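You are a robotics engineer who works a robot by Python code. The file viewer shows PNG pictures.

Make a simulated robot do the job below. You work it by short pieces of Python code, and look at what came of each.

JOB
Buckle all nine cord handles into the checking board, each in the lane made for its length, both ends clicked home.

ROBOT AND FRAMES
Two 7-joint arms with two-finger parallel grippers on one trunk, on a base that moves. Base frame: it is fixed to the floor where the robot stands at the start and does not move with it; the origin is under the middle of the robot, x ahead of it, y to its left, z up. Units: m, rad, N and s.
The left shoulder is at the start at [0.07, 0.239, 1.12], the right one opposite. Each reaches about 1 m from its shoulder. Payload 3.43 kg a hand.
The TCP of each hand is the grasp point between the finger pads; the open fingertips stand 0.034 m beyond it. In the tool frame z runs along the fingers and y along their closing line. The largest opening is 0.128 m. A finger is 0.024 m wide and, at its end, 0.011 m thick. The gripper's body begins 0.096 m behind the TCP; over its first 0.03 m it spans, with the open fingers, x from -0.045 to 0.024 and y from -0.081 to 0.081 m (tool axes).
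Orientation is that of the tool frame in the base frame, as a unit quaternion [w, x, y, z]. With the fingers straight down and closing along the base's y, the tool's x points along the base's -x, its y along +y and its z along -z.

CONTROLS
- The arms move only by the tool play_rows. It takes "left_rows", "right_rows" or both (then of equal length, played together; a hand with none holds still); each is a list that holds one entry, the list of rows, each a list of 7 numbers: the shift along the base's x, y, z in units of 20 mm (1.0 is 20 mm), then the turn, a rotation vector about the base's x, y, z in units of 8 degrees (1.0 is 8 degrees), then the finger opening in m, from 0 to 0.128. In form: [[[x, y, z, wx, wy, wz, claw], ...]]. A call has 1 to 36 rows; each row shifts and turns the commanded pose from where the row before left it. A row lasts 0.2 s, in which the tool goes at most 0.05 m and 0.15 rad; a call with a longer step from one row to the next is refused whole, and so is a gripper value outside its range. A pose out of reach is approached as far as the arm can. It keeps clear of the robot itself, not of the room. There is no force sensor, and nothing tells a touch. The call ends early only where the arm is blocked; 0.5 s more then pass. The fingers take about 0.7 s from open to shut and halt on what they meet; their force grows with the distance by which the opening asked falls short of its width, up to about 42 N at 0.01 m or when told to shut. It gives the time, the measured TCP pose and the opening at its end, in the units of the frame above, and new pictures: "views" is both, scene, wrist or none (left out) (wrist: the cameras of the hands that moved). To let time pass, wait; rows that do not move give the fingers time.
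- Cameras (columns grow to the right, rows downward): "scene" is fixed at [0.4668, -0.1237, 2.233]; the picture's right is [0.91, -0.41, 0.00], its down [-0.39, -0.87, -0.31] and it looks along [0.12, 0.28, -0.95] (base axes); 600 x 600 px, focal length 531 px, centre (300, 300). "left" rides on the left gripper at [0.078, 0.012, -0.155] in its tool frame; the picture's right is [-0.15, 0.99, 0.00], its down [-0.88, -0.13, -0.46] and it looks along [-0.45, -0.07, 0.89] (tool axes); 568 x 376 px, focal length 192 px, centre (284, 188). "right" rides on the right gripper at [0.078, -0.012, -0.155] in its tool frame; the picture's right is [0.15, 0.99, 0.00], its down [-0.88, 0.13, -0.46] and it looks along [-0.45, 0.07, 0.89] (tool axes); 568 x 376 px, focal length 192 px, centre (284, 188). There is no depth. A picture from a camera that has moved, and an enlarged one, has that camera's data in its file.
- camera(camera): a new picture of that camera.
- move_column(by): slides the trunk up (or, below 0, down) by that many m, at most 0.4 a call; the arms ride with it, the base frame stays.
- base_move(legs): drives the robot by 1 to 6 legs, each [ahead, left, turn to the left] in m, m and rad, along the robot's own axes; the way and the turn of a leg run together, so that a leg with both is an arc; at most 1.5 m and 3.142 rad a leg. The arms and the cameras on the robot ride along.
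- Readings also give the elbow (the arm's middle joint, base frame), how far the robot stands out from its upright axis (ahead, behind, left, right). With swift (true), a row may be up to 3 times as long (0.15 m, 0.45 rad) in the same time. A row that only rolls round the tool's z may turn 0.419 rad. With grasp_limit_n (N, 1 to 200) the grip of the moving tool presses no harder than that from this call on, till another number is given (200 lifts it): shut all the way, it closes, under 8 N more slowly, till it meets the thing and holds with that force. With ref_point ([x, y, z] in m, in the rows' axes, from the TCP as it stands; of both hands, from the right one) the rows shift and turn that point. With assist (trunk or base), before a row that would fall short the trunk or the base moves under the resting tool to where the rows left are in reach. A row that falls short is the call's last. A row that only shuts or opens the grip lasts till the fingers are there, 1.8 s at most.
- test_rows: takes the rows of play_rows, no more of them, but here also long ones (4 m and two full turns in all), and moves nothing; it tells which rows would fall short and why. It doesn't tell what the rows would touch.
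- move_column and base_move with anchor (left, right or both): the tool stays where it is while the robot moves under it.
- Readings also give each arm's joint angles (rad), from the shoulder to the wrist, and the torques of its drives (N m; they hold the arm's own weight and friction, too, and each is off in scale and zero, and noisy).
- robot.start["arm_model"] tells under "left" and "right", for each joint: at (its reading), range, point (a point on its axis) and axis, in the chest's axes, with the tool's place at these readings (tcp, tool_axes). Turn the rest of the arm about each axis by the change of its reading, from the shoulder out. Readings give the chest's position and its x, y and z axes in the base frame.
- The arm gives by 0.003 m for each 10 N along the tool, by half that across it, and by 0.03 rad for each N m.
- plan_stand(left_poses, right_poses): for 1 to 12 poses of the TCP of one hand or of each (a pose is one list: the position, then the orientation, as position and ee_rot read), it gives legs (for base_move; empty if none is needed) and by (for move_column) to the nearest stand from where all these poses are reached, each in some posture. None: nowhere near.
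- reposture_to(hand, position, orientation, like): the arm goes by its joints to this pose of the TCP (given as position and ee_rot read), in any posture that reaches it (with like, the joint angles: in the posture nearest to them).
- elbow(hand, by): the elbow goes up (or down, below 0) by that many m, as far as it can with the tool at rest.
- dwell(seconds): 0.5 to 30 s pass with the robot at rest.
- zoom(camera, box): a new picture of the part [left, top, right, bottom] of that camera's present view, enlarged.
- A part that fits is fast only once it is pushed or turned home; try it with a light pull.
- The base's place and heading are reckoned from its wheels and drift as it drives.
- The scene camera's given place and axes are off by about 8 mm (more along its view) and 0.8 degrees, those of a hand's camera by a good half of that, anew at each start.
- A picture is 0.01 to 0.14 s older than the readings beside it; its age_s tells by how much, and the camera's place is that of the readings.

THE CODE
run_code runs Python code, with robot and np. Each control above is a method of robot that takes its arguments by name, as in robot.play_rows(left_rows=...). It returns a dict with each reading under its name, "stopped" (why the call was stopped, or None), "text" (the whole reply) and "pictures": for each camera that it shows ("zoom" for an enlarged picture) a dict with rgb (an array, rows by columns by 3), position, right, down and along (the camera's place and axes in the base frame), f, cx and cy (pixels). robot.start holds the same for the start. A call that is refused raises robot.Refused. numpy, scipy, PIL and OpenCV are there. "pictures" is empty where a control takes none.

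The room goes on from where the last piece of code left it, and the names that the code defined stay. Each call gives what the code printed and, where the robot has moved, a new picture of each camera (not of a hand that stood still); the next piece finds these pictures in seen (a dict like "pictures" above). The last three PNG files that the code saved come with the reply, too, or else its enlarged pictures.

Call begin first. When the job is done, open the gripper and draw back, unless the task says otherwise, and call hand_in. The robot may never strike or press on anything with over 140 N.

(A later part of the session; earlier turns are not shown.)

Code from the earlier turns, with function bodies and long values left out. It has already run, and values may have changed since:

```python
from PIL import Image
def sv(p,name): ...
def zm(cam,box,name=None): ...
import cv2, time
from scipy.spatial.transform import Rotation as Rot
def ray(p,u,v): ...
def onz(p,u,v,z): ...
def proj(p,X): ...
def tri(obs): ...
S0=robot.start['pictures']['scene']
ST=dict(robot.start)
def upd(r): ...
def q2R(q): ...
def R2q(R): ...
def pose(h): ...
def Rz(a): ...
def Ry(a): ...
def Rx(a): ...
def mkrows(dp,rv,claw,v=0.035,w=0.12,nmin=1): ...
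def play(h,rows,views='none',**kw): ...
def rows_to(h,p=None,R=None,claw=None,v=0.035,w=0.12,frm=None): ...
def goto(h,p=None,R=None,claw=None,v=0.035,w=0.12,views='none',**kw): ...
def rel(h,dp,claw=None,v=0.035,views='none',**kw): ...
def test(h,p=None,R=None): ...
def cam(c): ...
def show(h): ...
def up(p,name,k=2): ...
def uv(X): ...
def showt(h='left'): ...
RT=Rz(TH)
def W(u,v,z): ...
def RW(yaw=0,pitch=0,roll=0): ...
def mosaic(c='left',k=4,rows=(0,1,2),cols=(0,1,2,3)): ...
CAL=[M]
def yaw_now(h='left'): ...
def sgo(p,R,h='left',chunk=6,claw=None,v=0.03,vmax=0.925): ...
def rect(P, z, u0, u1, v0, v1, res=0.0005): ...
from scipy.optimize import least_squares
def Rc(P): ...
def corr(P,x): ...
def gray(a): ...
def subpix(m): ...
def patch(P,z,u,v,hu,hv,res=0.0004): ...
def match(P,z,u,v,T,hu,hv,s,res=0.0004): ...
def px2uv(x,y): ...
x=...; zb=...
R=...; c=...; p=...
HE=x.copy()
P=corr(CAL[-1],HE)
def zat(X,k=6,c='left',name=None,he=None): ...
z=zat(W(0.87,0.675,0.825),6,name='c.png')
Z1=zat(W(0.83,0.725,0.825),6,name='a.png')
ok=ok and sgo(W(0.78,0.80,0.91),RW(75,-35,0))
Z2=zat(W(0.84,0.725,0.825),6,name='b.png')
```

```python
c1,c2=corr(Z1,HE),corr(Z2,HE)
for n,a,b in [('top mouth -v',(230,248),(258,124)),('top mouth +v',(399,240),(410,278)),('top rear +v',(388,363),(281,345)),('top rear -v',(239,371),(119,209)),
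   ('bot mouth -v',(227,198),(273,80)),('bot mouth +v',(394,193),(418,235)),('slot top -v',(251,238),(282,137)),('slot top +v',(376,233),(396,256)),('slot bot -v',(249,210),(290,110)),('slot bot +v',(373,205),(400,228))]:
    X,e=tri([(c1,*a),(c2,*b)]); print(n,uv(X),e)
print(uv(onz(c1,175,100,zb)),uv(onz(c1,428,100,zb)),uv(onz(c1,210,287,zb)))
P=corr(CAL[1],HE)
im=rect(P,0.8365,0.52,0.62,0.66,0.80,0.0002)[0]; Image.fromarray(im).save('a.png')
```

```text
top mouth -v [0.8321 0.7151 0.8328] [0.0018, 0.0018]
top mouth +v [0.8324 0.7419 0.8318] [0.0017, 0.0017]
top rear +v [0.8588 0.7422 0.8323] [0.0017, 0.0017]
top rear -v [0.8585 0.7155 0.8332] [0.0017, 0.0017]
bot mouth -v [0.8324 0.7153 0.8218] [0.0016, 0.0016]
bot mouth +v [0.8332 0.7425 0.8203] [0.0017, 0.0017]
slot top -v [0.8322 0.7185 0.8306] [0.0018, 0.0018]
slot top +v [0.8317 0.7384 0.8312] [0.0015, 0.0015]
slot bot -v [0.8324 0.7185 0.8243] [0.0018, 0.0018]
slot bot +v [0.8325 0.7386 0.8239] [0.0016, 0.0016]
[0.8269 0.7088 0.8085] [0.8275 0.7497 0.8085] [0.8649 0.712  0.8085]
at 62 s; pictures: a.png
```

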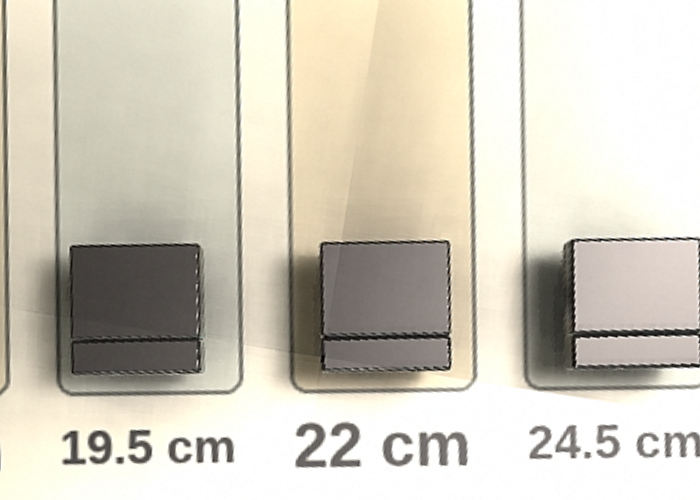

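```python
from scipy.ndimage import map_coordinates
G=dict(p=0.05,hw=0.0195,sw=0.0135,sl=0.0265,ht=0.024,hb=0.0127,D=0.26,st=0.025,ea=0.031)
GK=list(G.keys())
BP=np.array([0.572,0.7255,np.radians(0.7),0.8087])
def B2W(BP): return RT@Rot.from_rotvec([0,0,BP[2]]).as_matrix(), W(BP[0],BP[1],BP[3])
def toB(P,BP):
    R,t=B2W(BP); return R.T@Rc(P),R.T@(P['position']-t)
# each sample is linear in G: X = Mx @ g ; store 3x9 matrix
def lin(**k):
    v=np.zeros(len(GK))
    for a,b in k.items(): v[GK.index(a)]=b
    return v
def build():
    S=[]  # M(3x9), tangent, kind, n1, n2, id
    for i in range(9):
        bc=lin(p=4-i); far=lin(D=1,st=i-4); z0=lin()
        for s in(-1,1):
            for t in np.linspace(0.03,0.97,10+2*i):
                S.append((np.stack([far*t,bc+lin(hw=s),z0]),(1,0,0),0,None,None,-1))
        for e,a in((0,lin(ea=-1)),(1,far+lin(ea=1))):
            for t in(-0.6,-0.2,0.2,0.6): S.append((np.stack([a,bc+lin(hw=t),z0]),(0,1,0),0,None,None,-2))
        for e in(0,1):
            sg=1 if e else -1; a0=far if e else lin(); sid=2*i+e
            Aa=lambda t:a0+lin(sl=sg*t); Bb=lambda t:bc+lin(sw=t); Hh=lambda t:lin(ht=t,hb=1-t)
            for t in np.linspace(0.15,0.85,6):
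                for hs in(0,1):
                    nz=(0,0,1 if hs else -1)
                    for s in(-1,1): S.append((np.stack([Aa(t),Bb(s),Hh(hs)]),(1,0,0),1,nz,(0,s,0),sid))
                    for s in(0,1): S.append((np.stack([Aa(s),Bb(2*t-1),Hh(hs)]),(0,1,0),1,nz,(sg*(2*s-1),0,0),sid))
            for t in(0.35,0.65):
                for s in(-1,1):
                    for s2 in(0,1): S.append((np.stack([Aa(s2),Bb(s),Hh(t)]),(0,0,1),1,(0,s,0),(sg*(2*s2-1),0,0),sid))
    return dict(M=np.array([s[0] for s in S]),T=np.array([s[1] for s in S],float),K=np.array([s[2] for s in S]),
      N1=np.array([s[3] or(0,0,0) for s in S],float),N2=np.array([s[4] or(0,0,0) for s in S],float),ID=np.array([s[5] for s in S]))
MD=build()
def pj(R,t,P,X):
    d=(X-t)@R; return np.stack([P['cx']+P['f']*d[:,0]/d[:,2],P['cy']+P['f']*d[:,1]/d[:,2]],1),d[:,2]
def toolmask(P,op):
    # region hidden by fingers and gripper body, in picture P (nominal geometry, generous)
    m=np.zeros(P['rgb'].shape[:2],np.uint8)
    Rn=np.array([[-0.1459,0.9893,0],[-0.8808,-0.1298,-0.4553],[-0.4504,-0.0666,0.8903]]).T; tn=np.array([0.0775,0.0118,-0.1548])
    Rt=Rn@Rot.from_rotvec(HE[3:]).as_matrix(); tt=tn+Rn@HE[:3]
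    for s in(-1,1):
        X=np.array([[x,s*(op/2+y),z] for z,xs,ys in((0.036,0.014,0.014),(-0.02,0.016,0.022),(-0.095,0.022,0.035)) for x in(-xs,xs) for y in(-0.002,ys)])
        q,_=pj(Rt,tt,P,X); cv2.fillConvexPoly(m,cv2.convexHull(q.astype(np.int32)),1)
    q=np.array([[60,330],[112,258],[465,218],[505,280],[568,330],[568,376],[0,376]],float)
    q=(q-[284,188])*P['f']/192+[P['cx'],P['cy']]; cv2.fillPoly(m,[q.astype(np.int32)],1)
    return m
def prep(P):
    if 'g' not in P:
        P['g']=cv2.GaussianBlur(gray(P['rgb']),(0,0),0.8); P['mask']=toolmask(P,P['open'])|(P['rgb'].max(2)==0).astype(np.uint8)
def find_edges(P,R,t,g,rng):
    prep(P); X=MD['M']@g; q,dep=pj(R,t,P,X); q2,_=pj(R,t,P,X+MD['T']*1e-3)
    tg=q2-q; tg/=np.linalg.norm(tg,axis=1,keepdims=True)+1e-12; n=np.stack([-tg[:,1],tg[:,0]],1)
    V=t-X; V/=np.linalg.norm(V,axis=1,keepdims=True)
    d1=(V*MD['N1']).sum(1); d2=(V*MD['N2']).sum(1)
    ok=(MD['K']==0)|((d1*d2<0)&(np.minimum(abs(d1),abs(d2))>0.06))
    qo,_=pj(R,t,P,X+(MD['N1']+MD['N2'])*1e-3); sg=np.sign(((qo-q)*n).sum(1)); sg[MD['K']==0]=1; n*=sg[:,None]
    H,Wd=P['g'].shape; ok&=(dep>0.05)&(dep<0.5)&(q[:,0]>rng+4)&(q[:,0]<Wd-rng-4)&(q[:,1]>rng+4)&(q[:,1]<H-rng-4)
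    idx=np.where(ok)[0]; idx=idx[P['mask'][q[idx,1].astype(int),q[idx,0].astype(int)]==0]
    ss=np.arange(-rng-4,rng+4.01,0.5)
    prof=0
    for o in(-2,-1,0,1,2):
        pp=q[idx,None,:]+n[idx,None,:]*ss[None,:,None]+tg[idx,None,:]*o-0.5
        prof=prof+map_coordinates(P['g'],[pp[...,1],pp[...,0]],order=1,mode='nearest')/5
    out=[]
    for k,j in enumerate(idx):
        pr=prof[k]
        if MD['K'][j]==0:
            sc=np.minimum(pr[:-16],pr[16:])-pr[8:-8]; sm=pr[:-16]*0+0.5*(pr[4:-12]+pr[12:-4])-pr[8:-8]; m=np.argmax(sc)
            if sc[m]<20 or min(pr[m],pr[m+16])<110: continue
            lo=max(m-2,0); m=lo+np.argmax(sm[lo:m+3]); sc=sm
        else:
            sc=pr[10:-6]-pr[6:-10]; sc=np.where((pr[:-16]<125)&(pr[16:]-pr[:-16]>35),sc,0); m=np.argmax(sc)
            if sc[m]<25: continue
        if m in(0,len(sc)-1): continue
        den=sc[m-1]-2*sc[m]+sc[m+1]; dm=np.clip(0.5*(sc[m-1]-sc[m+1])/den,-1,1) if den<0 else 0
        out.append((j,*(q[j]+n[j]*(ss[8+m]+0.5*dm)),*n[j]))
    return np.array(out).reshape(-1,5)
def dpose(R,t,d): return R@Rot.from_rotvec(d[3:]).as_matrix(), t+R@d[:3]
def eres(P,R,t,g,E):
    q,_=pj(R,t,P,MD['M'][E[:,0].astype(int)]@g); return ((q-E[:,1:3])*E[:,3:5]).sum(1)
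SIG=np.array([0.0007]*3+[0.002]*3)
g=np.array([G[k] for k in GK]); DV=np.zeros((len(CAL),6))
def viewpose(i,he,bp,dv): return dpose(*toB(corr(CAL[i],he),bp),dv[i])
for rng in(14,8,4,3):
    EE=[find_edges(CAL[i],*viewpose(i,HE,BP,DV),g,rng) for i in range(len(CAL))]
    def res(y):
        he,bp,gg,dv=y[:6],y[6:10],y[10:19],y[19:].reshape(-1,6)
        return np.concatenate([eres(CAL[i],*viewpose(i,he,bp,dv),gg,EE[i]) for i in range(len(CAL))]+[(dv/SIG).ravel()])
    s_=least_squares(res,np.r_[HE,BP,g,DV.ravel()],loss='soft_l1',f_scale=1.0,x_scale=1e-3,max_nfev=30)
    y=s_.x; HE,BP,g,DV=y[:6],y[6:10],y[10:19],y[19:].reshape(-1,6)
    e=res(y)[:-DV.size]; print(rng,len(e),'med',np.median(abs(e)),'HE',HE[:3]*1000,np.degrees(HE[3:]),'BP',BP,np.degrees(BP[2]),dict(zip(GK,(g*1000).round(2))))
print(np.c_[DV[:,:3]*1000,np.degrees(DV[:,3:]),[len(E) for E in EE]].round(2))
```

```text
14 6906 med 0.32138192711959446 HE [-0.1791 -1.0117  1.5161] [0.2931 0.4091 0.2073] BP [0.5725 0.7212 0.0167 0.81  ] 0.954607934789476 {'p': np.float64(50.13), 'hw': np.float64(19.67), 'sw': np.float64(12.94), 'sl': np.float64(25.7), 'ht': np.float64(23.77), 'hb': np.float64(13.06), 'D': np.float64(258.15), 'st': np.float64(25.08), 'ea': np.float64(29.73)}
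8 7258 med 0.1105330241197383 HE [ 0.5081 -0.5425  1.4372] [0.2833 0.2956 0.363 ] BP [0.5728 0.7223 0.0135 0.812 ] 0.7717040240628135 {'p': np.float64(50.01), 'hw': np.float64(19.55), 'sw': np.float64(12.77), 'sl': np.float64(25.54), 'ht': np.float64(23.68), 'hb': np.float64(12.89), 'D': np.float64(257.35), 'st': np.float64(24.97), 'ea': np.float64(29.62)}
4 7310 med 0.10088372616600098 HE [ 0.4732 -0.6411  1.5486] [0.285  0.2934 0.3653] BP [0.5727 0.7222 0.0134 0.8119] 0.7650050046071242 {'p': np.float64(50.0), 'hw': np.float64(19.55), 'sw': np.float64(12.77), 'sl': np.float64(25.47), 'ht': np.float64(23.66), 'hb': np.float64(12.88), 'D': np.float64(257.48), 'st': np.float64(24.97), 'ea': np.float64(29.57)}
3 7244 med 0.10008021463223335 HE [ 0.4667 -0.6996  1.6037] [0.2829 0.2914 0.3707] BP [0.5727 0.7222 0.0133 0.8119] 0.7619462979370945 {'p': np.float64(49.99), 'hw': np.float64(19.55), 'sw': np.float64(12.77), 'sl': np.float64(25.46), 'ht': np.float64(23.65), 'hb': np.float64(12.87), 'D': np.float64(257.45), 'st': np.float64(24.97), 'ea': np.float64(29.57)}
[[  0.06   0.06  -0.76   0.04  -0.04  -0.04 630.  ]
 [  0.25   0.22   0.04  -0.2    0.09   0.   438.  ]
 [ -0.24  -0.99  -0.04   0.04   0.14   0.29 530.  ]
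 [  1.13  -1.07   0.36  -0.    -0.1    0.07 596.  ]
 [ -0.72   0.18   0.45  -0.01  -0.1    0.14 566.  ]
 [ -0.2   -0.55   0.26  -0.04  -0.03   0.08 443.  ]
 [ -0.52   0.12   0.28  -0.3    0.09  -0.06 456.  ]
 [  0.78   0.57  -0.76   0.01   0.05  -0.03 465.  ]
 [ -0.87   0.25  -0.43  -0.12   0.21  -0.03 551.  ]
 [  0.45  -0.16   0.63  -0.02  -0.    -0.13 504.  ]
 [ -0.19   0.18  -1.14  -0.02   0.01  -0.06 460.  ]
 [  0.68   0.29   0.19   0.05  -0.1   -0.02 266.  ]
 [  0.11  -0.63  -0.41   0.16   0.02  -0.07 433.  ]
 [  0.45   0.85   0.27   0.15  -0.07  -0.04 298.  ]
 [ -1.41  -0.69   0.95   0.1   -0.02   0.23 265.  ]
 [ -0.07   0.67  -0.37  -0.    -0.03  -0.03 343.  ]]
at 62 s; pictures: none, as the robot has not moved
```

```python
import pickle
pickle.dump((HE,BP,g),open('cal.pkl','wb'))
tn=np.mean([P['tcp'][1].T@(P['position']-P['tcp'][0]) for P in CAL],0)
Rn=Rot.from_matrix(np.array([P['tcp'][1].T@Rc(P) for P in CAL])).mean().as_matrix()
print(tn,Rn.T)
tn=np.array([0.0775,0.012,-0.1548])
def he_tool(): return Rn@Rot.from_rotvec(HE[3:]).as_matrix(), tn+Rn@HE[:3]
def fixcam(i):
    R,t=viewpose(i,HE,BP,DV); Q=dict(CAL[i]); Q['position']=t; Q['right'],Q['down'],Q['along']=R[:,0],R[:,1],R[:,2]; return Q
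CB=[fixcam(i) for i in range(len(CAL))]
P=CAL[0]; im=P['rgb'].copy(); Rt,tt=he_tool()
for s in(-1,1):
    X=np.array([[x,s*0.064,z] for x,z in((-0.012,-0.03),(-0.012,0.034),(0.012,0.034),(0.012,-0.03))]+[[0.012,s*0.064,0.034],[0.012,s*0.075,0.034]])
    q,_=pj(Rt,tt,P,X); cv2.polylines(im,[((q-0.5)*16).astype(np.int32)],False,(255,0,0),1,cv2.LINE_AA,4)
a=cv2.resize(im[660:860,760:960],None,fx=3,fy=3,interpolation=cv2.INTER_CUBIC); b=cv2.resize(im[590:790,1330:1530],None,fx=3,fy=3,interpolation=cv2.INTER_CUBIC)
Image.fromarray(np.hstack([a,b])).save('a.png')
Image.fromarray(np.hstack([CAL[5]['rgb'][700:1100,600:1200],CAL[15]['rgb'][700:1100,600:1200]])).save('b.png')
Image.fromarray(CAL[14]['rgb'][:1128]).resize((1136,564),Image.LANCZOS).save('c.png')
```

```text
[ 0.0772  0.0113 -0.154 ] [[-0.1464  0.9892  0.0004]
 [-0.8806 -0.1302 -0.4557]
 [-0.4508 -0.0671  0.8901]]
at 62 s; pictures: a.png, b.png, c.png
```

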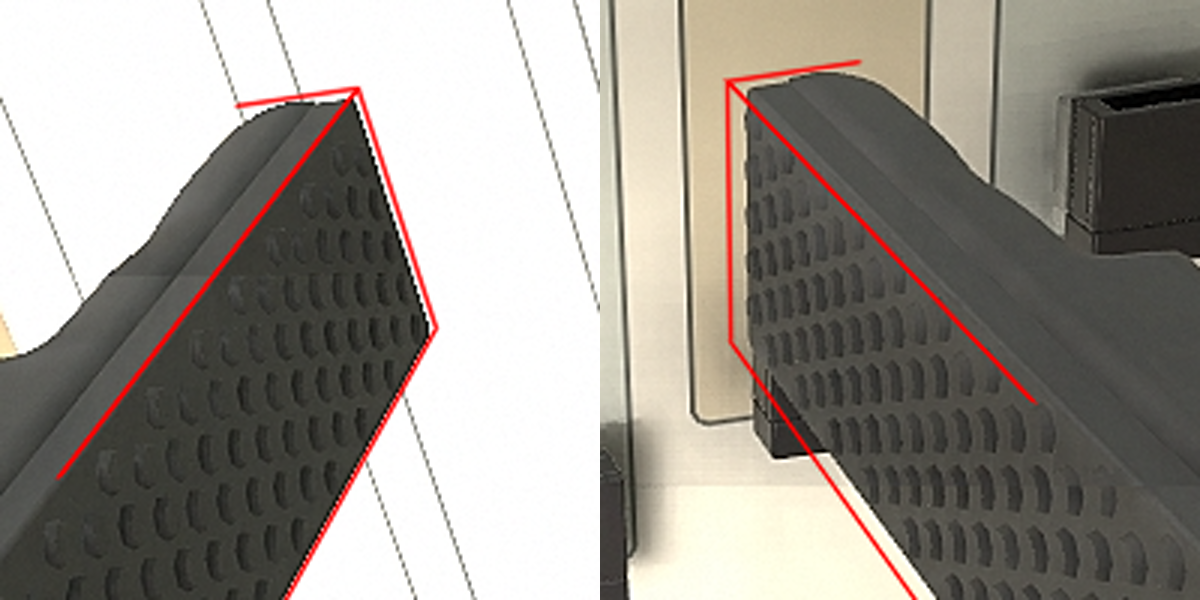

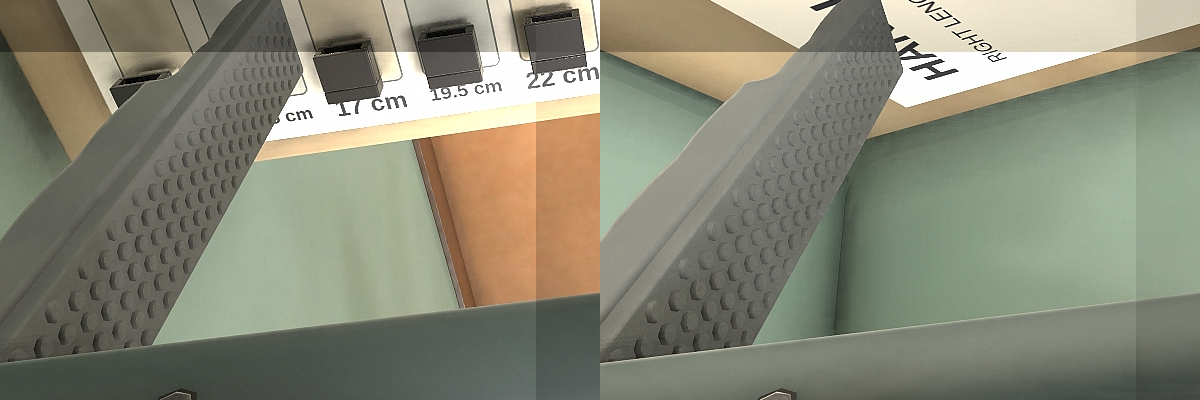

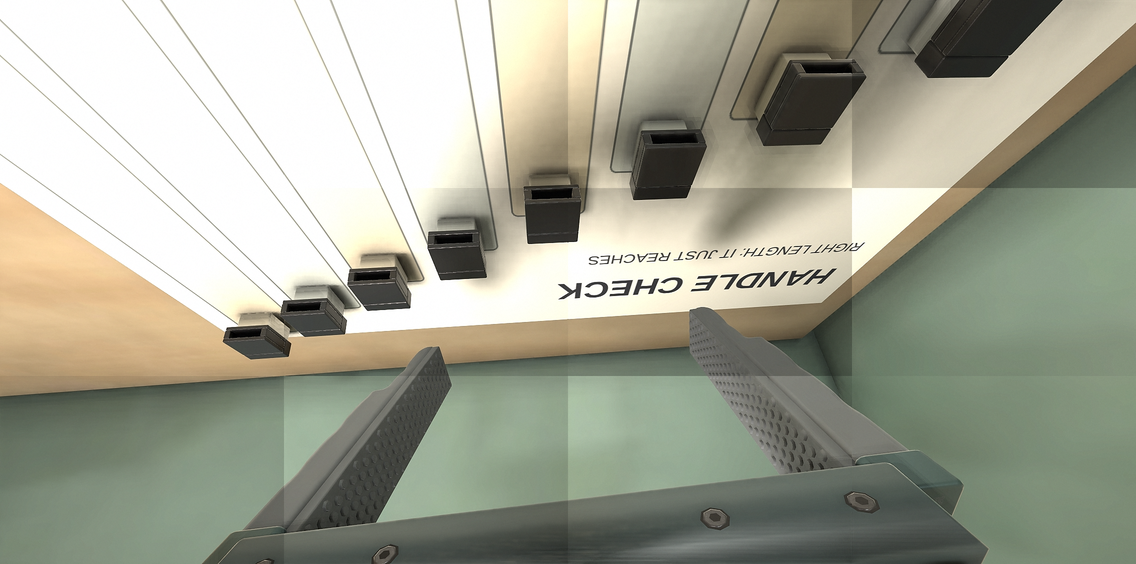

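```python
def hl(P,u,v):
    o,d=ray(P,u,v); return o[:2],d[:2]/np.linalg.norm(d[:2])
for a,b in[((848,890),(1640,690)),((834,1030),(1690,810))]:
    o1,d1=hl(CB[15],*a);o2,d2=hl(CB[14],*b); t=np.linalg.solve(np.c_[d1,-d2],o2-o1); print('corner (board frame)',o1+t[0]*d1)
print('skirt',onz(CB[5],1031,840,-0.812),onz(CB[5],1075,1005,-0.812))
print('skirt top',onz(CB[5],1013,840,-0.812+0.09),onz(CB[5],1060,1005,-0.812+0.09))
print('table corner',tri([(CB[15],870,838),(CB[14],1608,676)]))
for h in(-0.012,):
    print('table far edge',onz(CB[14],0,792,h),onz(CB[14],1200,704,h),'left edge',onz(CB[14],2272,120,h),onz(CB[0],1876,0,h),'near',onz(CB[0],400,132,h))
print('board corners',onz(CB[0],506,166,0),onz(CB[14],1644,606,0))
Image.fromarray(CAL[14]['rgb'][600:900,1500:1800]).resize((600,600)).save('a.png')
z=zm('scene',[40,500,190,600]); Image.fromarray(np.clip(255*(z['rgb']/255.)**0.6,0,255).astype(np.uint8)).save('b.png')
Image.fromarray(CAL[7]['rgb'][:1128]).resize((1136,564),Image.LANCZOS).save('c.png')
```

```text
corner (board frame) [0.4865 0.2978]
corner (board frame) [0.4928 0.3033]
skirt [-0.5763  0.2894 -0.812 ] [-0.979   0.2906 -0.812 ]
skirt top [-0.5151  0.2948 -0.722 ] [-0.8866  0.2943 -0.722 ]
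table corner (array([0.3832, 0.1961, 0.036 ]), [0.0027, 0.0027])
table far edge [ 0.482  -0.5012 -0.012 ] [ 0.4822  0.0546 -0.012 ] left edge [ 0.2213  0.2753 -0.012 ] [-0.0256  0.2778 -0.012 ] near [-0.0736 -0.2759 -0.012 ]
board corners [-0.054  -0.2339  0.    ] [0.396  0.2359 0.    ]
at 62 s; pictures: a.png, b.png, c.png
```

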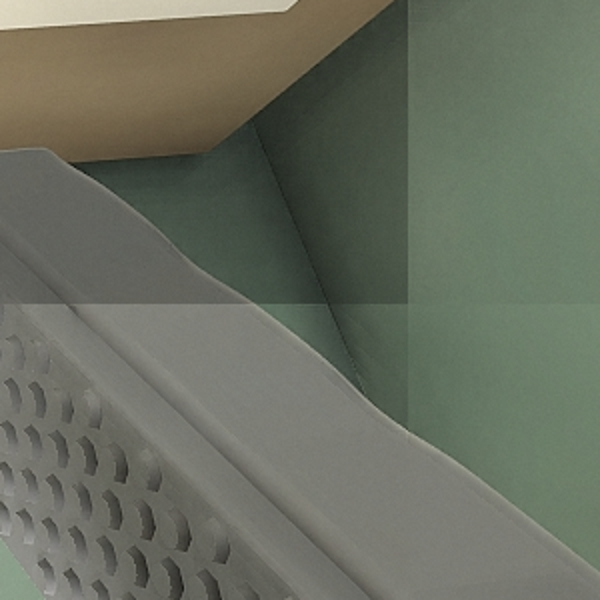

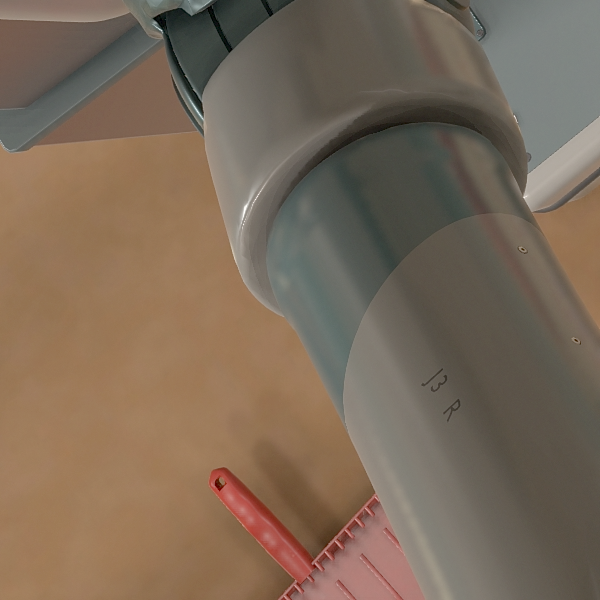

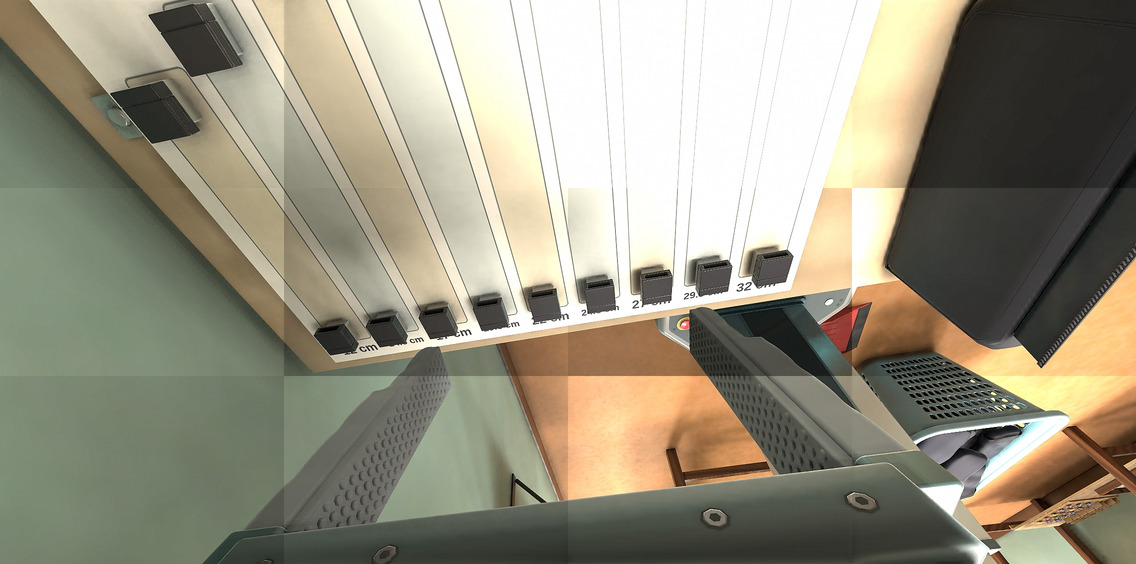

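```python
print('dustpan',uv(onz(S0,95,570,0.03)),uv(onz(S0,135,580,0.03)))
ok=sgo(W(0.74,0.72,1.08),RW(90,0,0)); showt()
print(test('right',W(0.33,-0.32,1.24),RW(0)))
r=goto('right',W(0.33,-0.32,1.24),RW(0)); showt('right')
print(test('left',W(0.62,0.16,1.08),RW(90)))
ok=sgo(W(0.62,0.16,1.08),RW(90,0,0)); showt()
M=mosaic(); OV=[M]
Image.fromarray(rect(corr(M,HE),0.805,0.48,1.10,-0.2,0.55,0.00075)[0]).save('a.png')
```

```text
dustpan [-0.3997 -0.0308  0.03  ] [-0.302  -0.1533  0.03  ]
left uvz [0.7411 0.7217 1.0801] rv [ 0.03  0.25 89.95] open 0.1281 q [ 1.536  1.026 -1.281  1.363 -1.642  1.82  -1.251] elb [0.4176 0.79   1.2384]
every row is in reach
right uvz [ 0.3278 -0.321   1.2419] rv [ 0.1  -0.13  0.06] open 0.1277 q [ 0.922  2.19  -0.471  2.234 -0.948  1.733 -2.834] elb [ 0.001  -0.3963  1.4051]
every row is in reach
left uvz [0.6211 0.1593 1.0814] rv [-0.14 -0.11 89.86] open 0.1281 q [ 1.628  0.194 -1.408  1.794 -1.482  1.726  0.037] elb [0.5959 0.4944 1.2635]
at 74 s; pictures: scene, right, left, a.png
```

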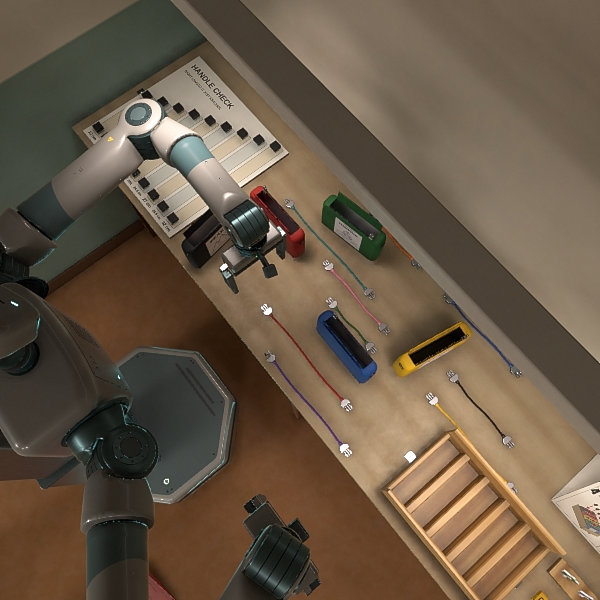

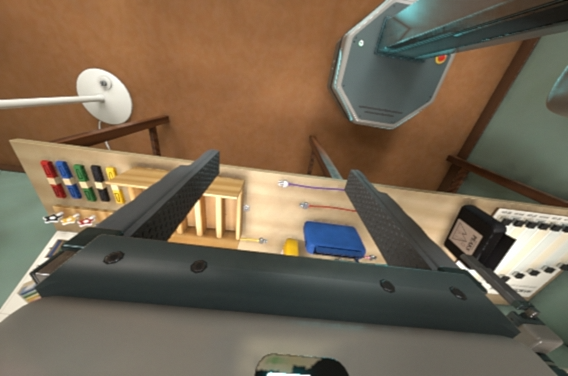

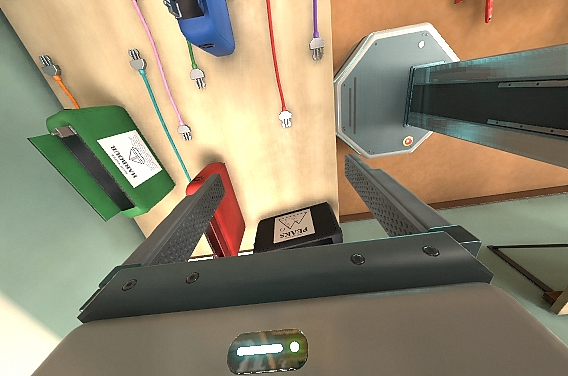

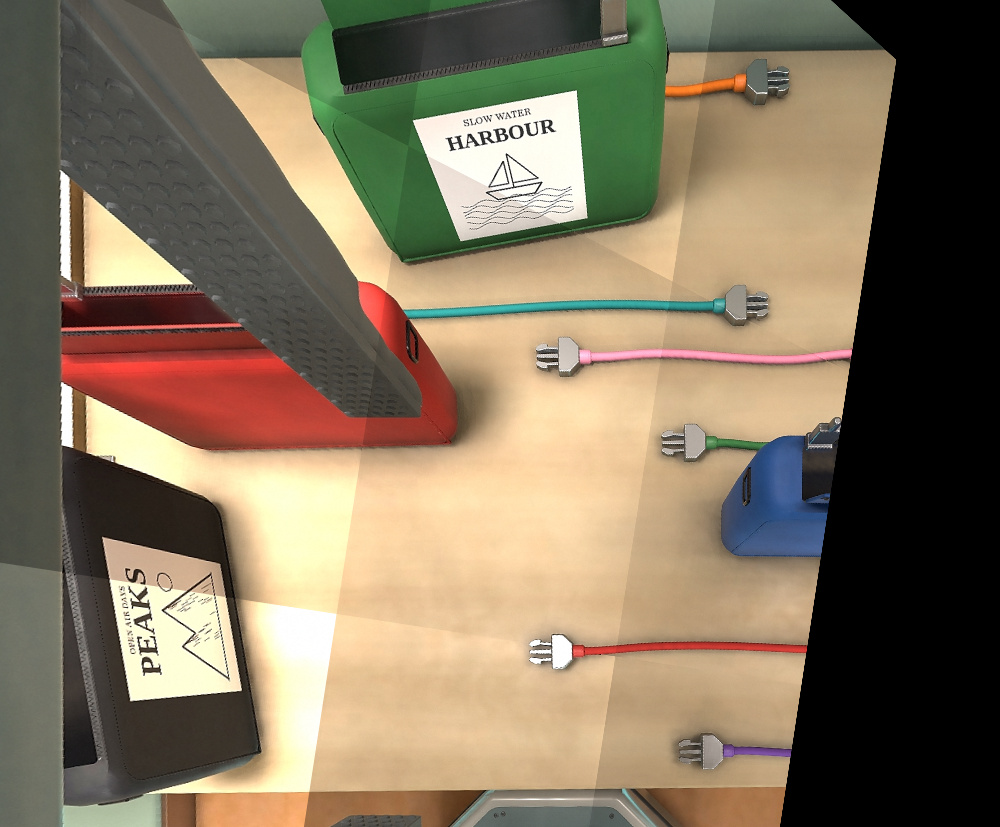

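```python
PL=W(0.611,0.137,0.806); PV=[]
def full(z,c='left'):
    z=dict(z); z['tcp']=pose(c); z['open']=ST[c+'_opening']; return z
for p,a in [((0.611,0.16,0.88),(90,0,0)),((0.611,0.13,0.88),(0,-38,0)),((0.60,0.15,0.885),(-50,-30,0)),((0.60,0.14,0.88),(45,-25,0))]:
    if not sgo(W(*p),RW(*a)): break
    showt(); PV.append(full(zat(PL,6)))
def crop(P,X,h=110,k=3):
    a,b=proj(corr(P,HE),X); a,b=int(a)-h,int(b)-h
    im=cv2.getRectSubPix(P['rgb'],(2*h,2*h),(a+h-0.5,b+h-0.5))
    return cv2.resize(im,None,fx=k,fy=k,interpolation=cv2.INTER_CUBIC),(a,b)
CR=[crop(P,PL,140,3) for P in PV]; print([c[1] for c in CR])
Image.fromarray(np.hstack([c[0] for c in CR[:2]])).save('a.png'); Image.fromarray(np.hstack([c[0] for c in CR[2:]])).save('b.png')
```

```text
left uvz [0.6094 0.1586 0.8791] rv [-0.03 -0.25 90.53] open 0.1281 q [ 1.347  0.202 -1.621  1.798 -1.812  1.527  0.038] elb [0.5842 0.4981 1.138 ]
left uvz [0.6118 0.1307 0.8803] rv [  0.06 -38.03  -0.4 ] open 0.1281 q [ 1.599 -0.038 -2.101  2.058 -2.361  1.503 -0.848] elb [0.5938 0.3999 1.227 ]
left uvz [0.5992 0.1499 0.8867] rv [-13.06 -27.81 -48.4 ] open 0.1281 q [ 1.724  0.227 -2.196  2.149 -2.414  0.826 -1.682] elb [0.5913 0.514  1.2792]
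left uvz [0.5999 0.1393 0.8779] rv [  9.75 -23.99  44.01] open 0.1281 q [ 1.478 -0.054 -1.868  1.796 -1.934  1.702 -0.466] elb [0.5939 0.3888 1.1869]
[(144, 48), (143, 47), (143, 48), (144, 48)]
at 88 s; pictures: scene, left, a.png, b.png
```

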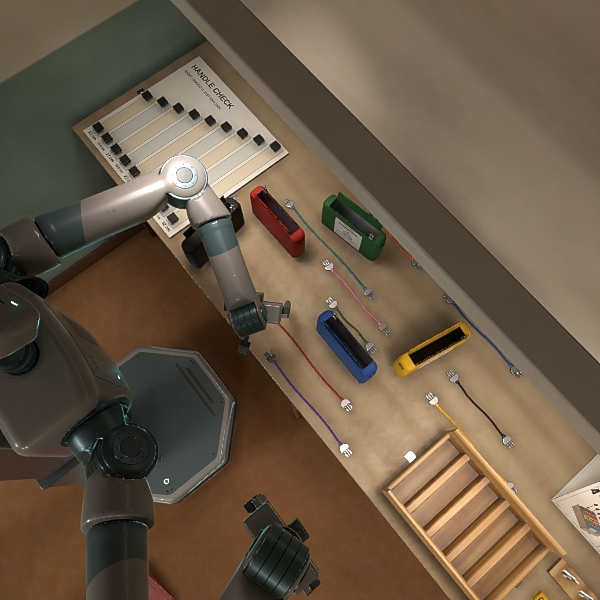

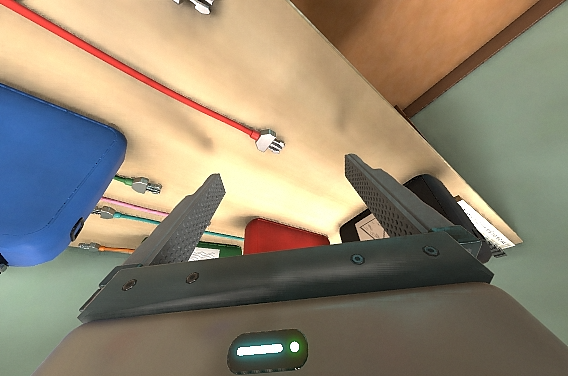

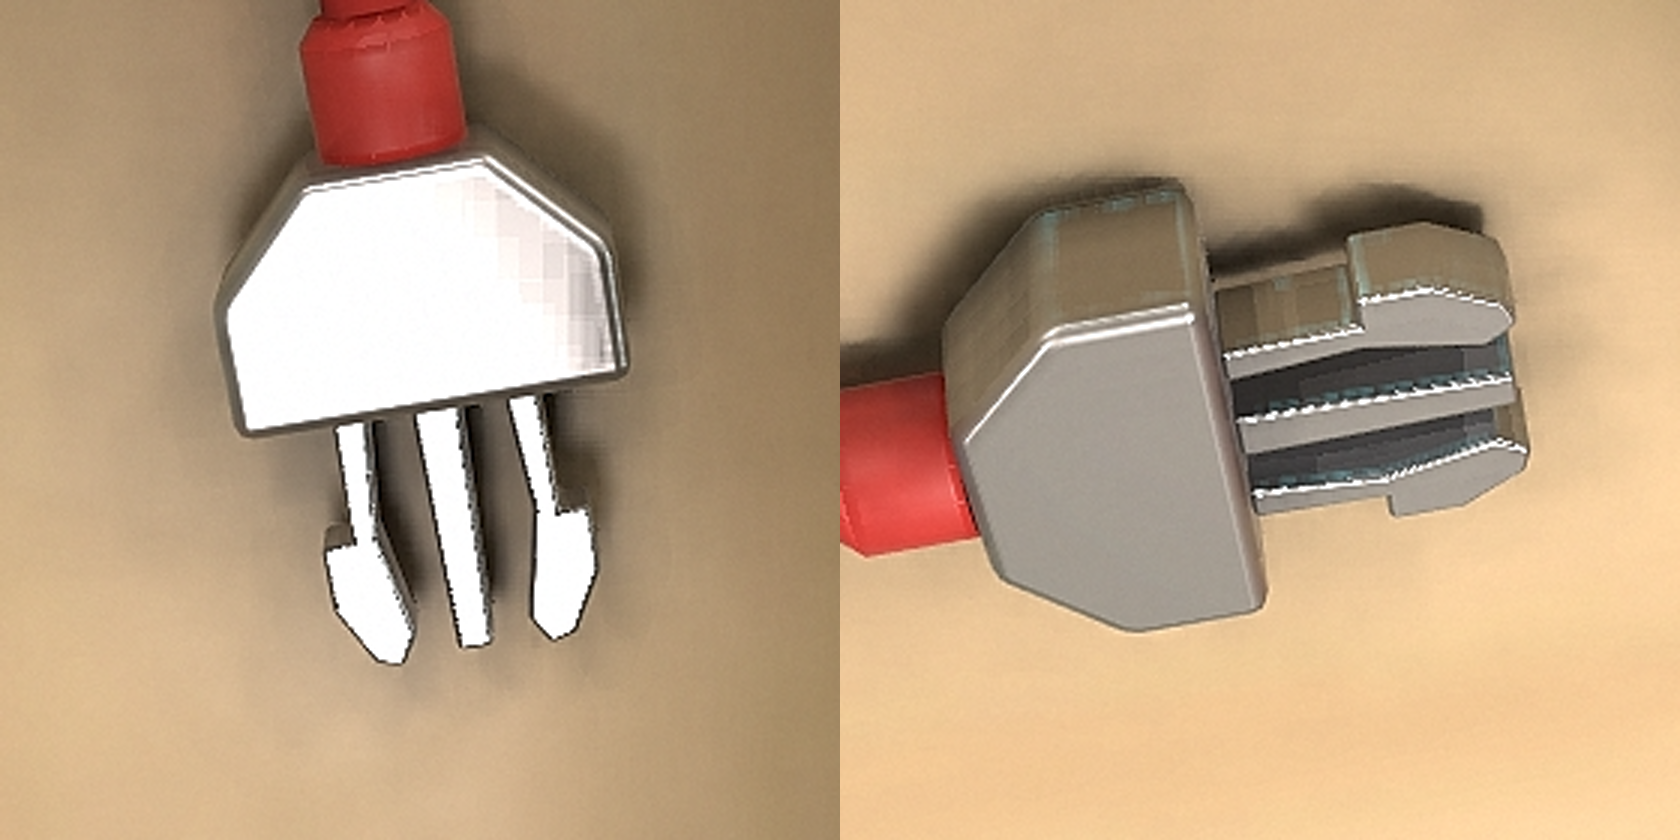

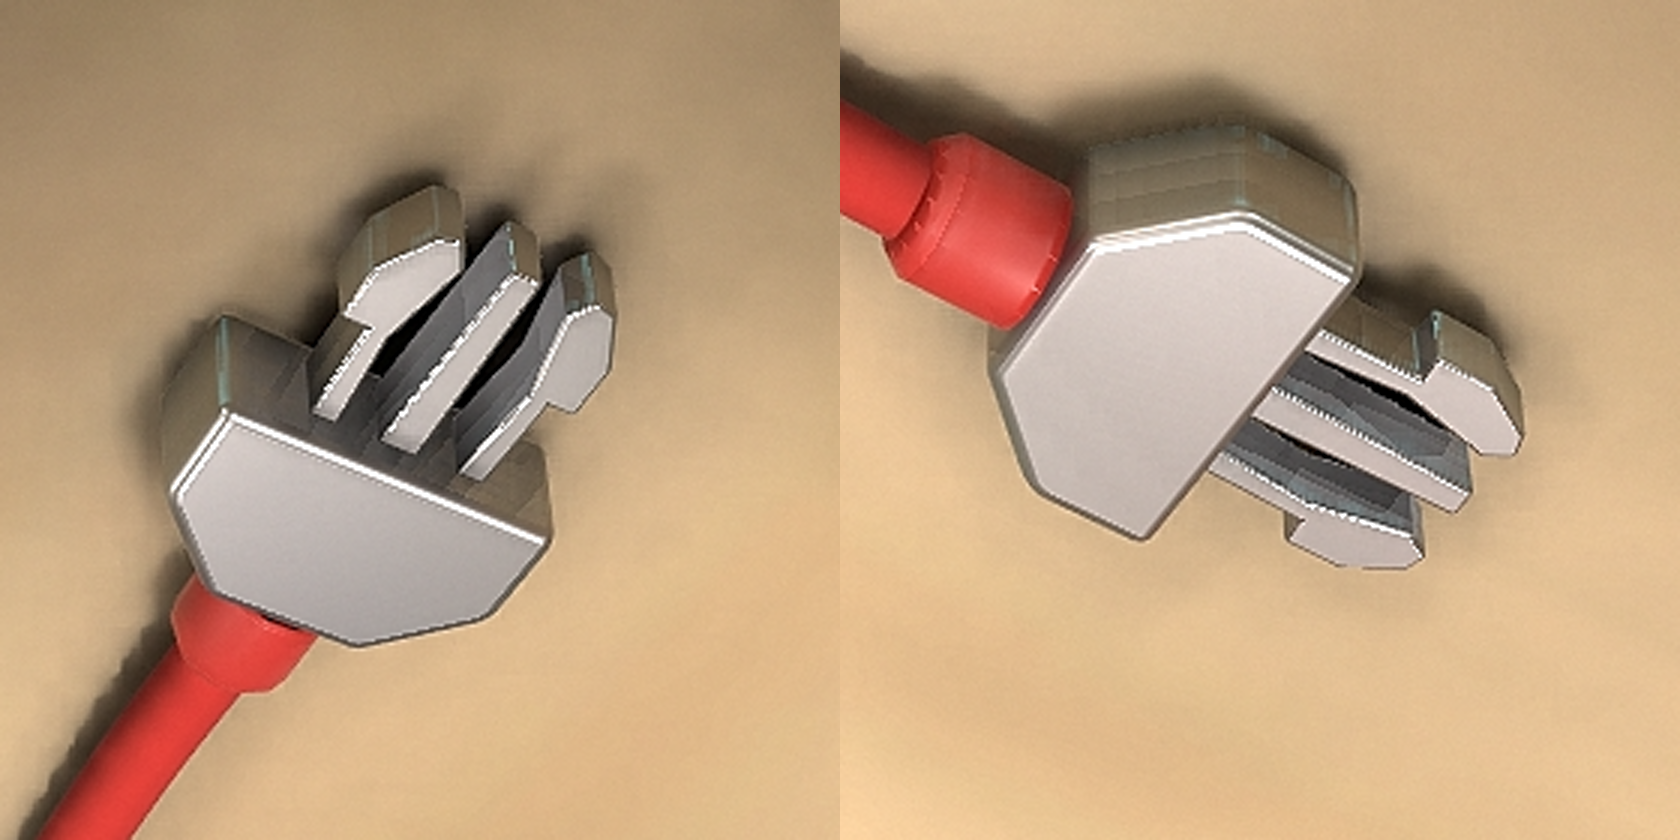

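```python
PK=['W','T','Lp','Lb','wr','P','t','bx','bw']
def ppt(n,d):
    W_,T,Lp,Lb,wr,P,t,bx,bw=d; s=1 if n[-1]=='+' else -1; zz=-1 if n[0]=='_' else 1; k=n.strip('_+-')
    return {'f':(0,s*W_,zz*T),'s':(-Lp,s*W_,zz*T),'r':(-Lb,s*wr,zz*T),'c':(P,0,zz*t),'b':(bx,s*bw,zz*t)}[k]
OB=[{'f-':(243,438),'f+':(630,375),'s-':(220,305),'s+':(610,247),'r-':(303,185),'r+':(486,157),'c':(476,646),'b-':(327,548),'b+':(593,510)},
{'f+':(357,312),'f-':(422,608),'s+':(215,330),'s-':(290,632),'r+':(123,443),'r-':(160,578),'_f+':(345,180),'_s+':(200,208),'c':(673,389),'b+':(518,298),'_b+':(507,238),'b-':(553,516)},
{'f+':(226,410),'f-':(549,540),'s+':(171,494),'s-':(488,622),'r+':(215,594),'r-':(359,647),'_f+':(222,314),'_f-':(545,448),'c':(524,279),'_c':(524,226),'b+':(343,315),'b-':(573,414)},
{'f+':(515,278),'f-':(301,542),'s+':(406,215),'s-':(196,490),'r+':(252,243),'r-':(157,372),'_f+':(513,185),'_s+':(410,122),'c':(622,503),'b+':(596,364),'_b+':(595,312),'b-':(450,541)}]
def res(y):
    d=y[:9]; t=W(*y[9:12]); R=RT@Rot.from_rotvec([0,0,y[12]]).as_matrix()@Rot.from_rotvec([y[13],y[14],0]).as_matrix(); dv=y[15:].reshape(-1,6); out=[]
    for i,o in enumerate(OB):
        C=corr(PV[i],HE); Rr,tr=dpose(Rc(C),C['position'],dv[i])
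        X=np.array([ppt(n,d) for n in o])@R.T+t
        out.append((pj(Rr,tr,C,X)[0]-(np.array(list(o.values()))/3+CR[i][1])).ravel())
    return np.concatenate(out+[(dv/SIG).ravel()])
s_=least_squares(res,np.r_[0.0127,0.005,0.008,0.016,0.006,0.018,0.0025,0.009,0.009,0.611,0.137,0.805,np.pi/2,0,0,np.zeros(24)],x_scale=1e-3)
y=s_.x; print(dict(zip(PK,(y[:9]*1000).round(2))),y[9:12],np.degrees(y[12:15]),np.sqrt((s_.fun[:-24]**2).mean())); print(y[15:].reshape(-1,6)*1000)
PD=y[:9].copy(); PLfit=y[9:15].copy()
# rectified top view of the plug outline
C=corr(PV[0],HE); Rr,tr=dpose(Rc(C),C['position'],y[15:21]); C['position']=tr;C['right'],C['down'],C['along']=Rr.T
Rp=RT@Rot.from_rotvec([0,0,y[12]]).as_matrix()@Rot.from_rotvec([y[13],y[14],0]).as_matrix(); tp=W(*y[9:12])
def rectp(C,R,t,h,x0,x1,y0,y1,res):
    xs=np.arange(x0,x1,res)+res/2; ys=np.arange(y1,y0,-res)-res/2; Y,X=np.meshgrid(ys,xs,indexing='ij')
    q=proj(C,np.stack([X.ravel(),Y.ravel(),np.full(X.size,h)],1)@R.T+t)-0.5
    return cv2.remap(C['rgb'],q[:,0].reshape(X.shape).astype(np.float32),q[:,1].reshape(X.shape).astype(np.float32),cv2.INTER_CUBIC)
Image.fromarray(np.hstack([rectp(C,Rp,tp,PD[1],-0.03,0.005,-0.015,0.015,0.00005),rectp(C,Rp,tp,PD[6],0,0.02,-0.015,0.015,0.00005)])).save('a.png')
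```

```text
{'W': np.float64(12.47), 'T': np.float64(4.69), 'Lp': np.float64(8.08), 'Lb': np.float64(14.73), 'wr': np.float64(5.69), 'P': np.float64(16.77), 't': np.float64(2.44), 'bx': np.float64(8.75), 'bw': np.float64(8.72)} [0.6096 0.1349 0.805 ] [90.7415  0.0081 -0.2226] 0.7106277770210092
[[-0.008  -0.3199  0.0956  0.5671  0.0033 -0.3686]
 [-0.1856 -0.1738 -0.3219  0.556   0.5226 -0.3439]
 [ 0.0097 -0.178   0.0206  0.9107 -0.9402  0.8602]
 [ 0.0031  0.6623  0.1525 -0.846  -0.3896 -0.5762]]
at 88 s; pictures: a.png
```

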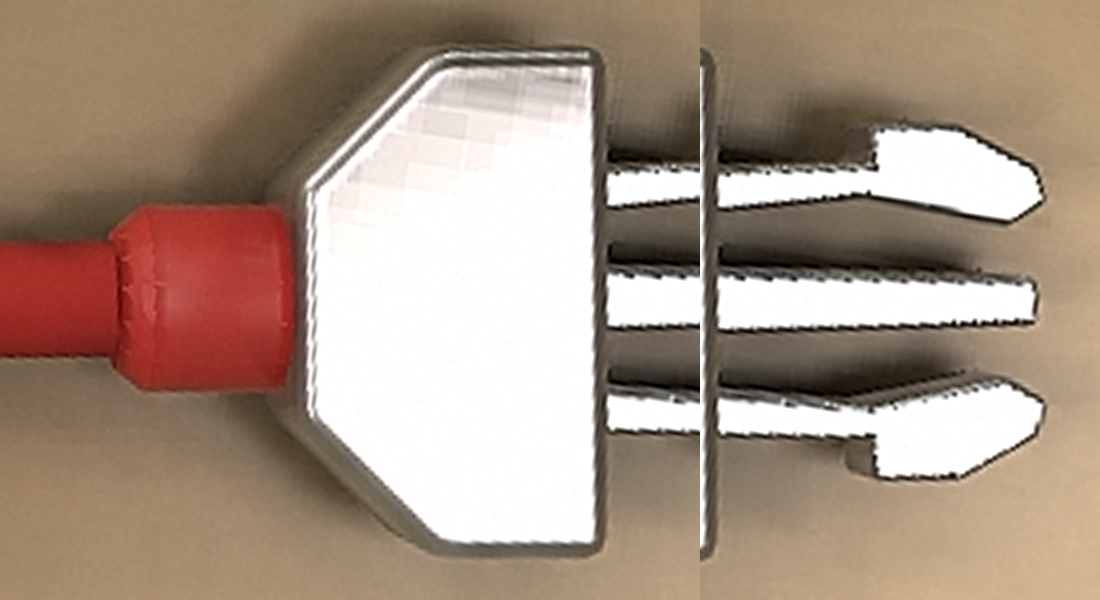

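```python
def mkplug():
    S=[]
    def add(poly,h,grp,step=0.7,skip=()):
        poly=np.array(poly,float); n=len(poly)
        area=np.sum(poly[:,0]*np.roll(poly[:,1],-1)-np.roll(poly[:,0],-1)*poly[:,1])
        for i in range(n):
            if i in skip: continue
            a,b=poly[i],poly[(i+1)%n]; L=np.linalg.norm(b-a); t=(b-a)/L; nn=np.array([t[1],-t[0]])*np.sign(area)
            m=max(1,int((L-0.8)/step))
            for s in (np.arange(m)+0.5)/m*(L-0.8)+0.4: S.append((*(a+t*s),h,*t,0,*nn,0,grp))
    add([(0.15,12.6),(-8.1,12.6),(-14.85,5.85),(-14.85,-5.85),(-8.1,-12.6),(0.15,-12.6)],4.85,0)
    add([(0,1.5),(16.85,1.1),(16.85,-1.1),(0,-1.5)],2.45,1,skip=(3,))
    for s in(1,-1):
        add([(x,s*y) for x,y in[(0,6.75),(8.75,6.6),(8.75,8.75),(12.9,8.75),(16.7,6.4),(17.2,5.3),(15.3,3.85),(8.4,5.25),(0,4.65)]],2.45,1,skip=(8,))
    S=np.array(S); return dict(X=S[:,:3]/1000,T=S[:,3:6],N=S[:,6:9],G=S[:,9])
PM=mkplug()
def grads(P):
    if 'gx' not in P:
        a=cv2.GaussianBlur(P['rgb'].astype(np.float32),(0,0),0.7)
        P['gx']=cv2.Sobel(a,cv2.CV_32F,1,0)/8; P['gy']=cv2.Sobel(a,cv2.CV_32F,0,1)/8
def samp(I,q):
    sh=q.shape[:-1]; q=(q.reshape(-1,2)-0.5).astype(np.float32); n=len(q); m=-(-n//1000)*1000
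    q=np.vstack([q,np.zeros((m-n,2),np.float32)]).reshape(-1,1000,2)
    return cv2.remap(I,q[...,0],q[...,1],cv2.INTER_LINEAR).reshape(m,-1)[:n].reshape(*sh,-1)
def gn(P,q,n): return np.linalg.norm(samp(P['gx'],q)*n[...,0:1]+samp(P['gy'],q)*n[...,1:2],axis=-1)/1.732
def pvis(Rcam,tcam,Rp,tp):
    c=Rp.T@(tcam-tp); X=PM['X']; ok=np.ones(len(X),bool)
    Y=X+(c-X)*((0.0053-X[:,2])/(c[2]-X[:,2]))[:,None]
    ok&=~((PM['G']==1)&(Y[:,0]<0.0008))
    return ok
def pnorm(P,Rcam,tcam,Rp,tp):
    X=PM['X']@Rp.T+tp; q,_=pj(Rcam,tcam,P,X); q2,_=pj(Rcam,tcam,P,X+PM['T']@Rp.T*1e-4)
    tg=q2-q; tg/=np.linalg.norm(tg,axis=1,keepdims=True); return q,np.stack([-tg[:,1],tg[:,0]],1),tg
def Rzr(a): return Rot.from_rotvec([0,0,a]).as_matrix()
def pcoarse(P,Rcam,tcam,Rp,tp,dx=0.006,da=12,step=0.0005,astep=2.0):
    grads(P); best=(-1,); ok=pvis(Rcam,tcam,Rp,tp)
    ds=np.arange(-dx,dx+1e-9,step); D=np.array([[a,b,0] for a in ds for b in ds])@Rp.T
    for a in np.arange(-da,da+1e-9,astep):
        R=Rp@Rzr(np.radians(a)); t0=tp; q,n,tg=pnorm(P,Rcam,tcam,R,t0)
        X=(PM['X'][ok]@R.T+t0)[None]+D[:,None]; q,_=pj(Rcam,tcam,P,X.reshape(-1,3)); q=q.reshape(len(D),-1,2)
        sc=(np.minimum(gn(P,q,n[ok][None]),12)-np.minimum(gn(P,q,tg[ok][None]),12)).mean(1); k=np.argmax(sc)
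        if sc[k]>best[0]: best=(sc[k],R,t0+D[k])
    return best
def pfine(P,Rcam,tcam,Rp,tp,sig=(1,1,1e-6,1e-6,1e-6,1),rngs=(3,2,1.5),sel=None):
    grads(P); d=np.zeros(6); sig=np.array(sig,float)
    for rng in rngs:
        R,t=dpose(Rp,tp,d); q,n,tg=pnorm(P,Rcam,tcam,R,t); ok=pvis(Rcam,tcam,R,t)
        if sel is not None: ok&=sel
        ss=np.arange(-rng,rng+.01,0.25); pr=sum(gn(P,q[:,None]+n[:,None]*ss[None,:,None]+tg[:,None]*o,n[:,None]) for o in(-1,0,1))/3
        m=np.argmax(pr,1); ok&=(m>0)&(m<len(ss)-1)&(pr.max(1)>5); qm=q+n*ss[m][:,None]; w=np.where(PM['G']==1,1.0,0.5)
        def f(d):
            R,t=dpose(Rp,tp,d); qq,_=pj(Rcam,tcam,P,PM['X'][ok]@R.T+t); return np.r_[((qq-qm[ok])*n[ok]).sum(1)*w[ok],d/sig]
        s=least_squares(f,d,loss='soft_l1',f_scale=0.5,x_scale=1e-3); d=s.x
    return (*dpose(Rp,tp,d),d,int(ok.sum()),float(np.median(abs(s.fun[:-6]))))
def pdraw(P,Rcam,tcam,Rp,tp,k=3,h=130,extra=None):
    q,_=pj(Rcam,tcam,P,PM['X']@Rp.T+tp); c=q.mean(0); a,b=int(c[0])-h,int(c[1])-h
    im=cv2.resize(cv2.getRectSubPix(P['rgb'],(2*h,2*h),(a+h-0.5,b+h-0.5)),None,fx=k,fy=k,interpolation=cv2.INTER_CUBIC)
    for p in q[pvis(Rcam,tcam,Rp,tp)]: cv2.circle(im,tuple((((p-[a,b])*k-0.5)*16).astype(int).tolist()),20,(0,255,0),-1,cv2.LINE_AA,4)
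    if extra is not None:
        for L in extra:
            qq,_=pj(Rcam,tcam,P,np.array(L)); cv2.polylines(im,[(((qq-[a,b])*k-0.5)*16).astype(np.int32)],False,(255,0,255),1,cv2.LINE_AA,4)
    return im
ims=[]
for P in PV:
    C=corr(P,HE); Rcam,tcam=Rc(C),C['position']
    sc,R,t=pcoarse(P,Rcam,tcam,RT@Rz(88),W(0.611,0.137,0.8052))
    R,t,d,n,e=pfine(P,Rcam,tcam,R,t); print(round(float(sc),2),uv(t),np.degrees(Rot.from_matrix(RT.T@R).as_rotvec()),n,round(e,3))
    ims.append(pdraw(P,Rcam,tcam,R,t,2))
    R2,t2,d,n,e=pfine(P,Rcam,tcam,R,t,sig=(1,1,1,1e-6,1e-6,1)); print('   free z',uv(t2),n,round(e,3))
    R2,t2,d,n,e=pfine(P,Rcam,tcam,R,t,sig=(1,1,1e-6,1,1,1)); print('   free tilt',np.degrees(d[3:]),n,round(e,3))
Image.fromarray(np.vstack([np.hstack(ims[:2]),np.hstack(ims[2:])])).save('a.png')
```

```text
8.5 [0.6097 0.1353 0.8052] [-0.      0.     90.1031] 144 0.449
   free z [0.6098 0.1356 0.804 ] 146 0.422
   free tilt [-1.2712  1.1418  0.0646] 148 0.405
7.74 [0.6101 0.1347 0.8052] [ 0.     -0.     91.1144] 205 0.406
   free z [0.6085 0.1347 0.8068] 183 0.333
   free tilt [-0.1078 -0.6878  0.7621] 198 0.335
8.79 [0.6098 0.1348 0.8052] [-0.     -0.     90.9076] 209 0.247
   free z [0.6096 0.135  0.8056] 209 0.229
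   free tilt [-0.5537 -0.3829  0.2633] 211 0.236
8.63 [0.6085 0.1338 0.8052] [ 0.     -0.     90.7416] 179 0.351
   free z [0.6077 0.1334 0.8064] 162 0.381
   free tilt [ 0.4695 -2.0297  1.4446] 192 0.289
at 88 s; pictures: a.png
```

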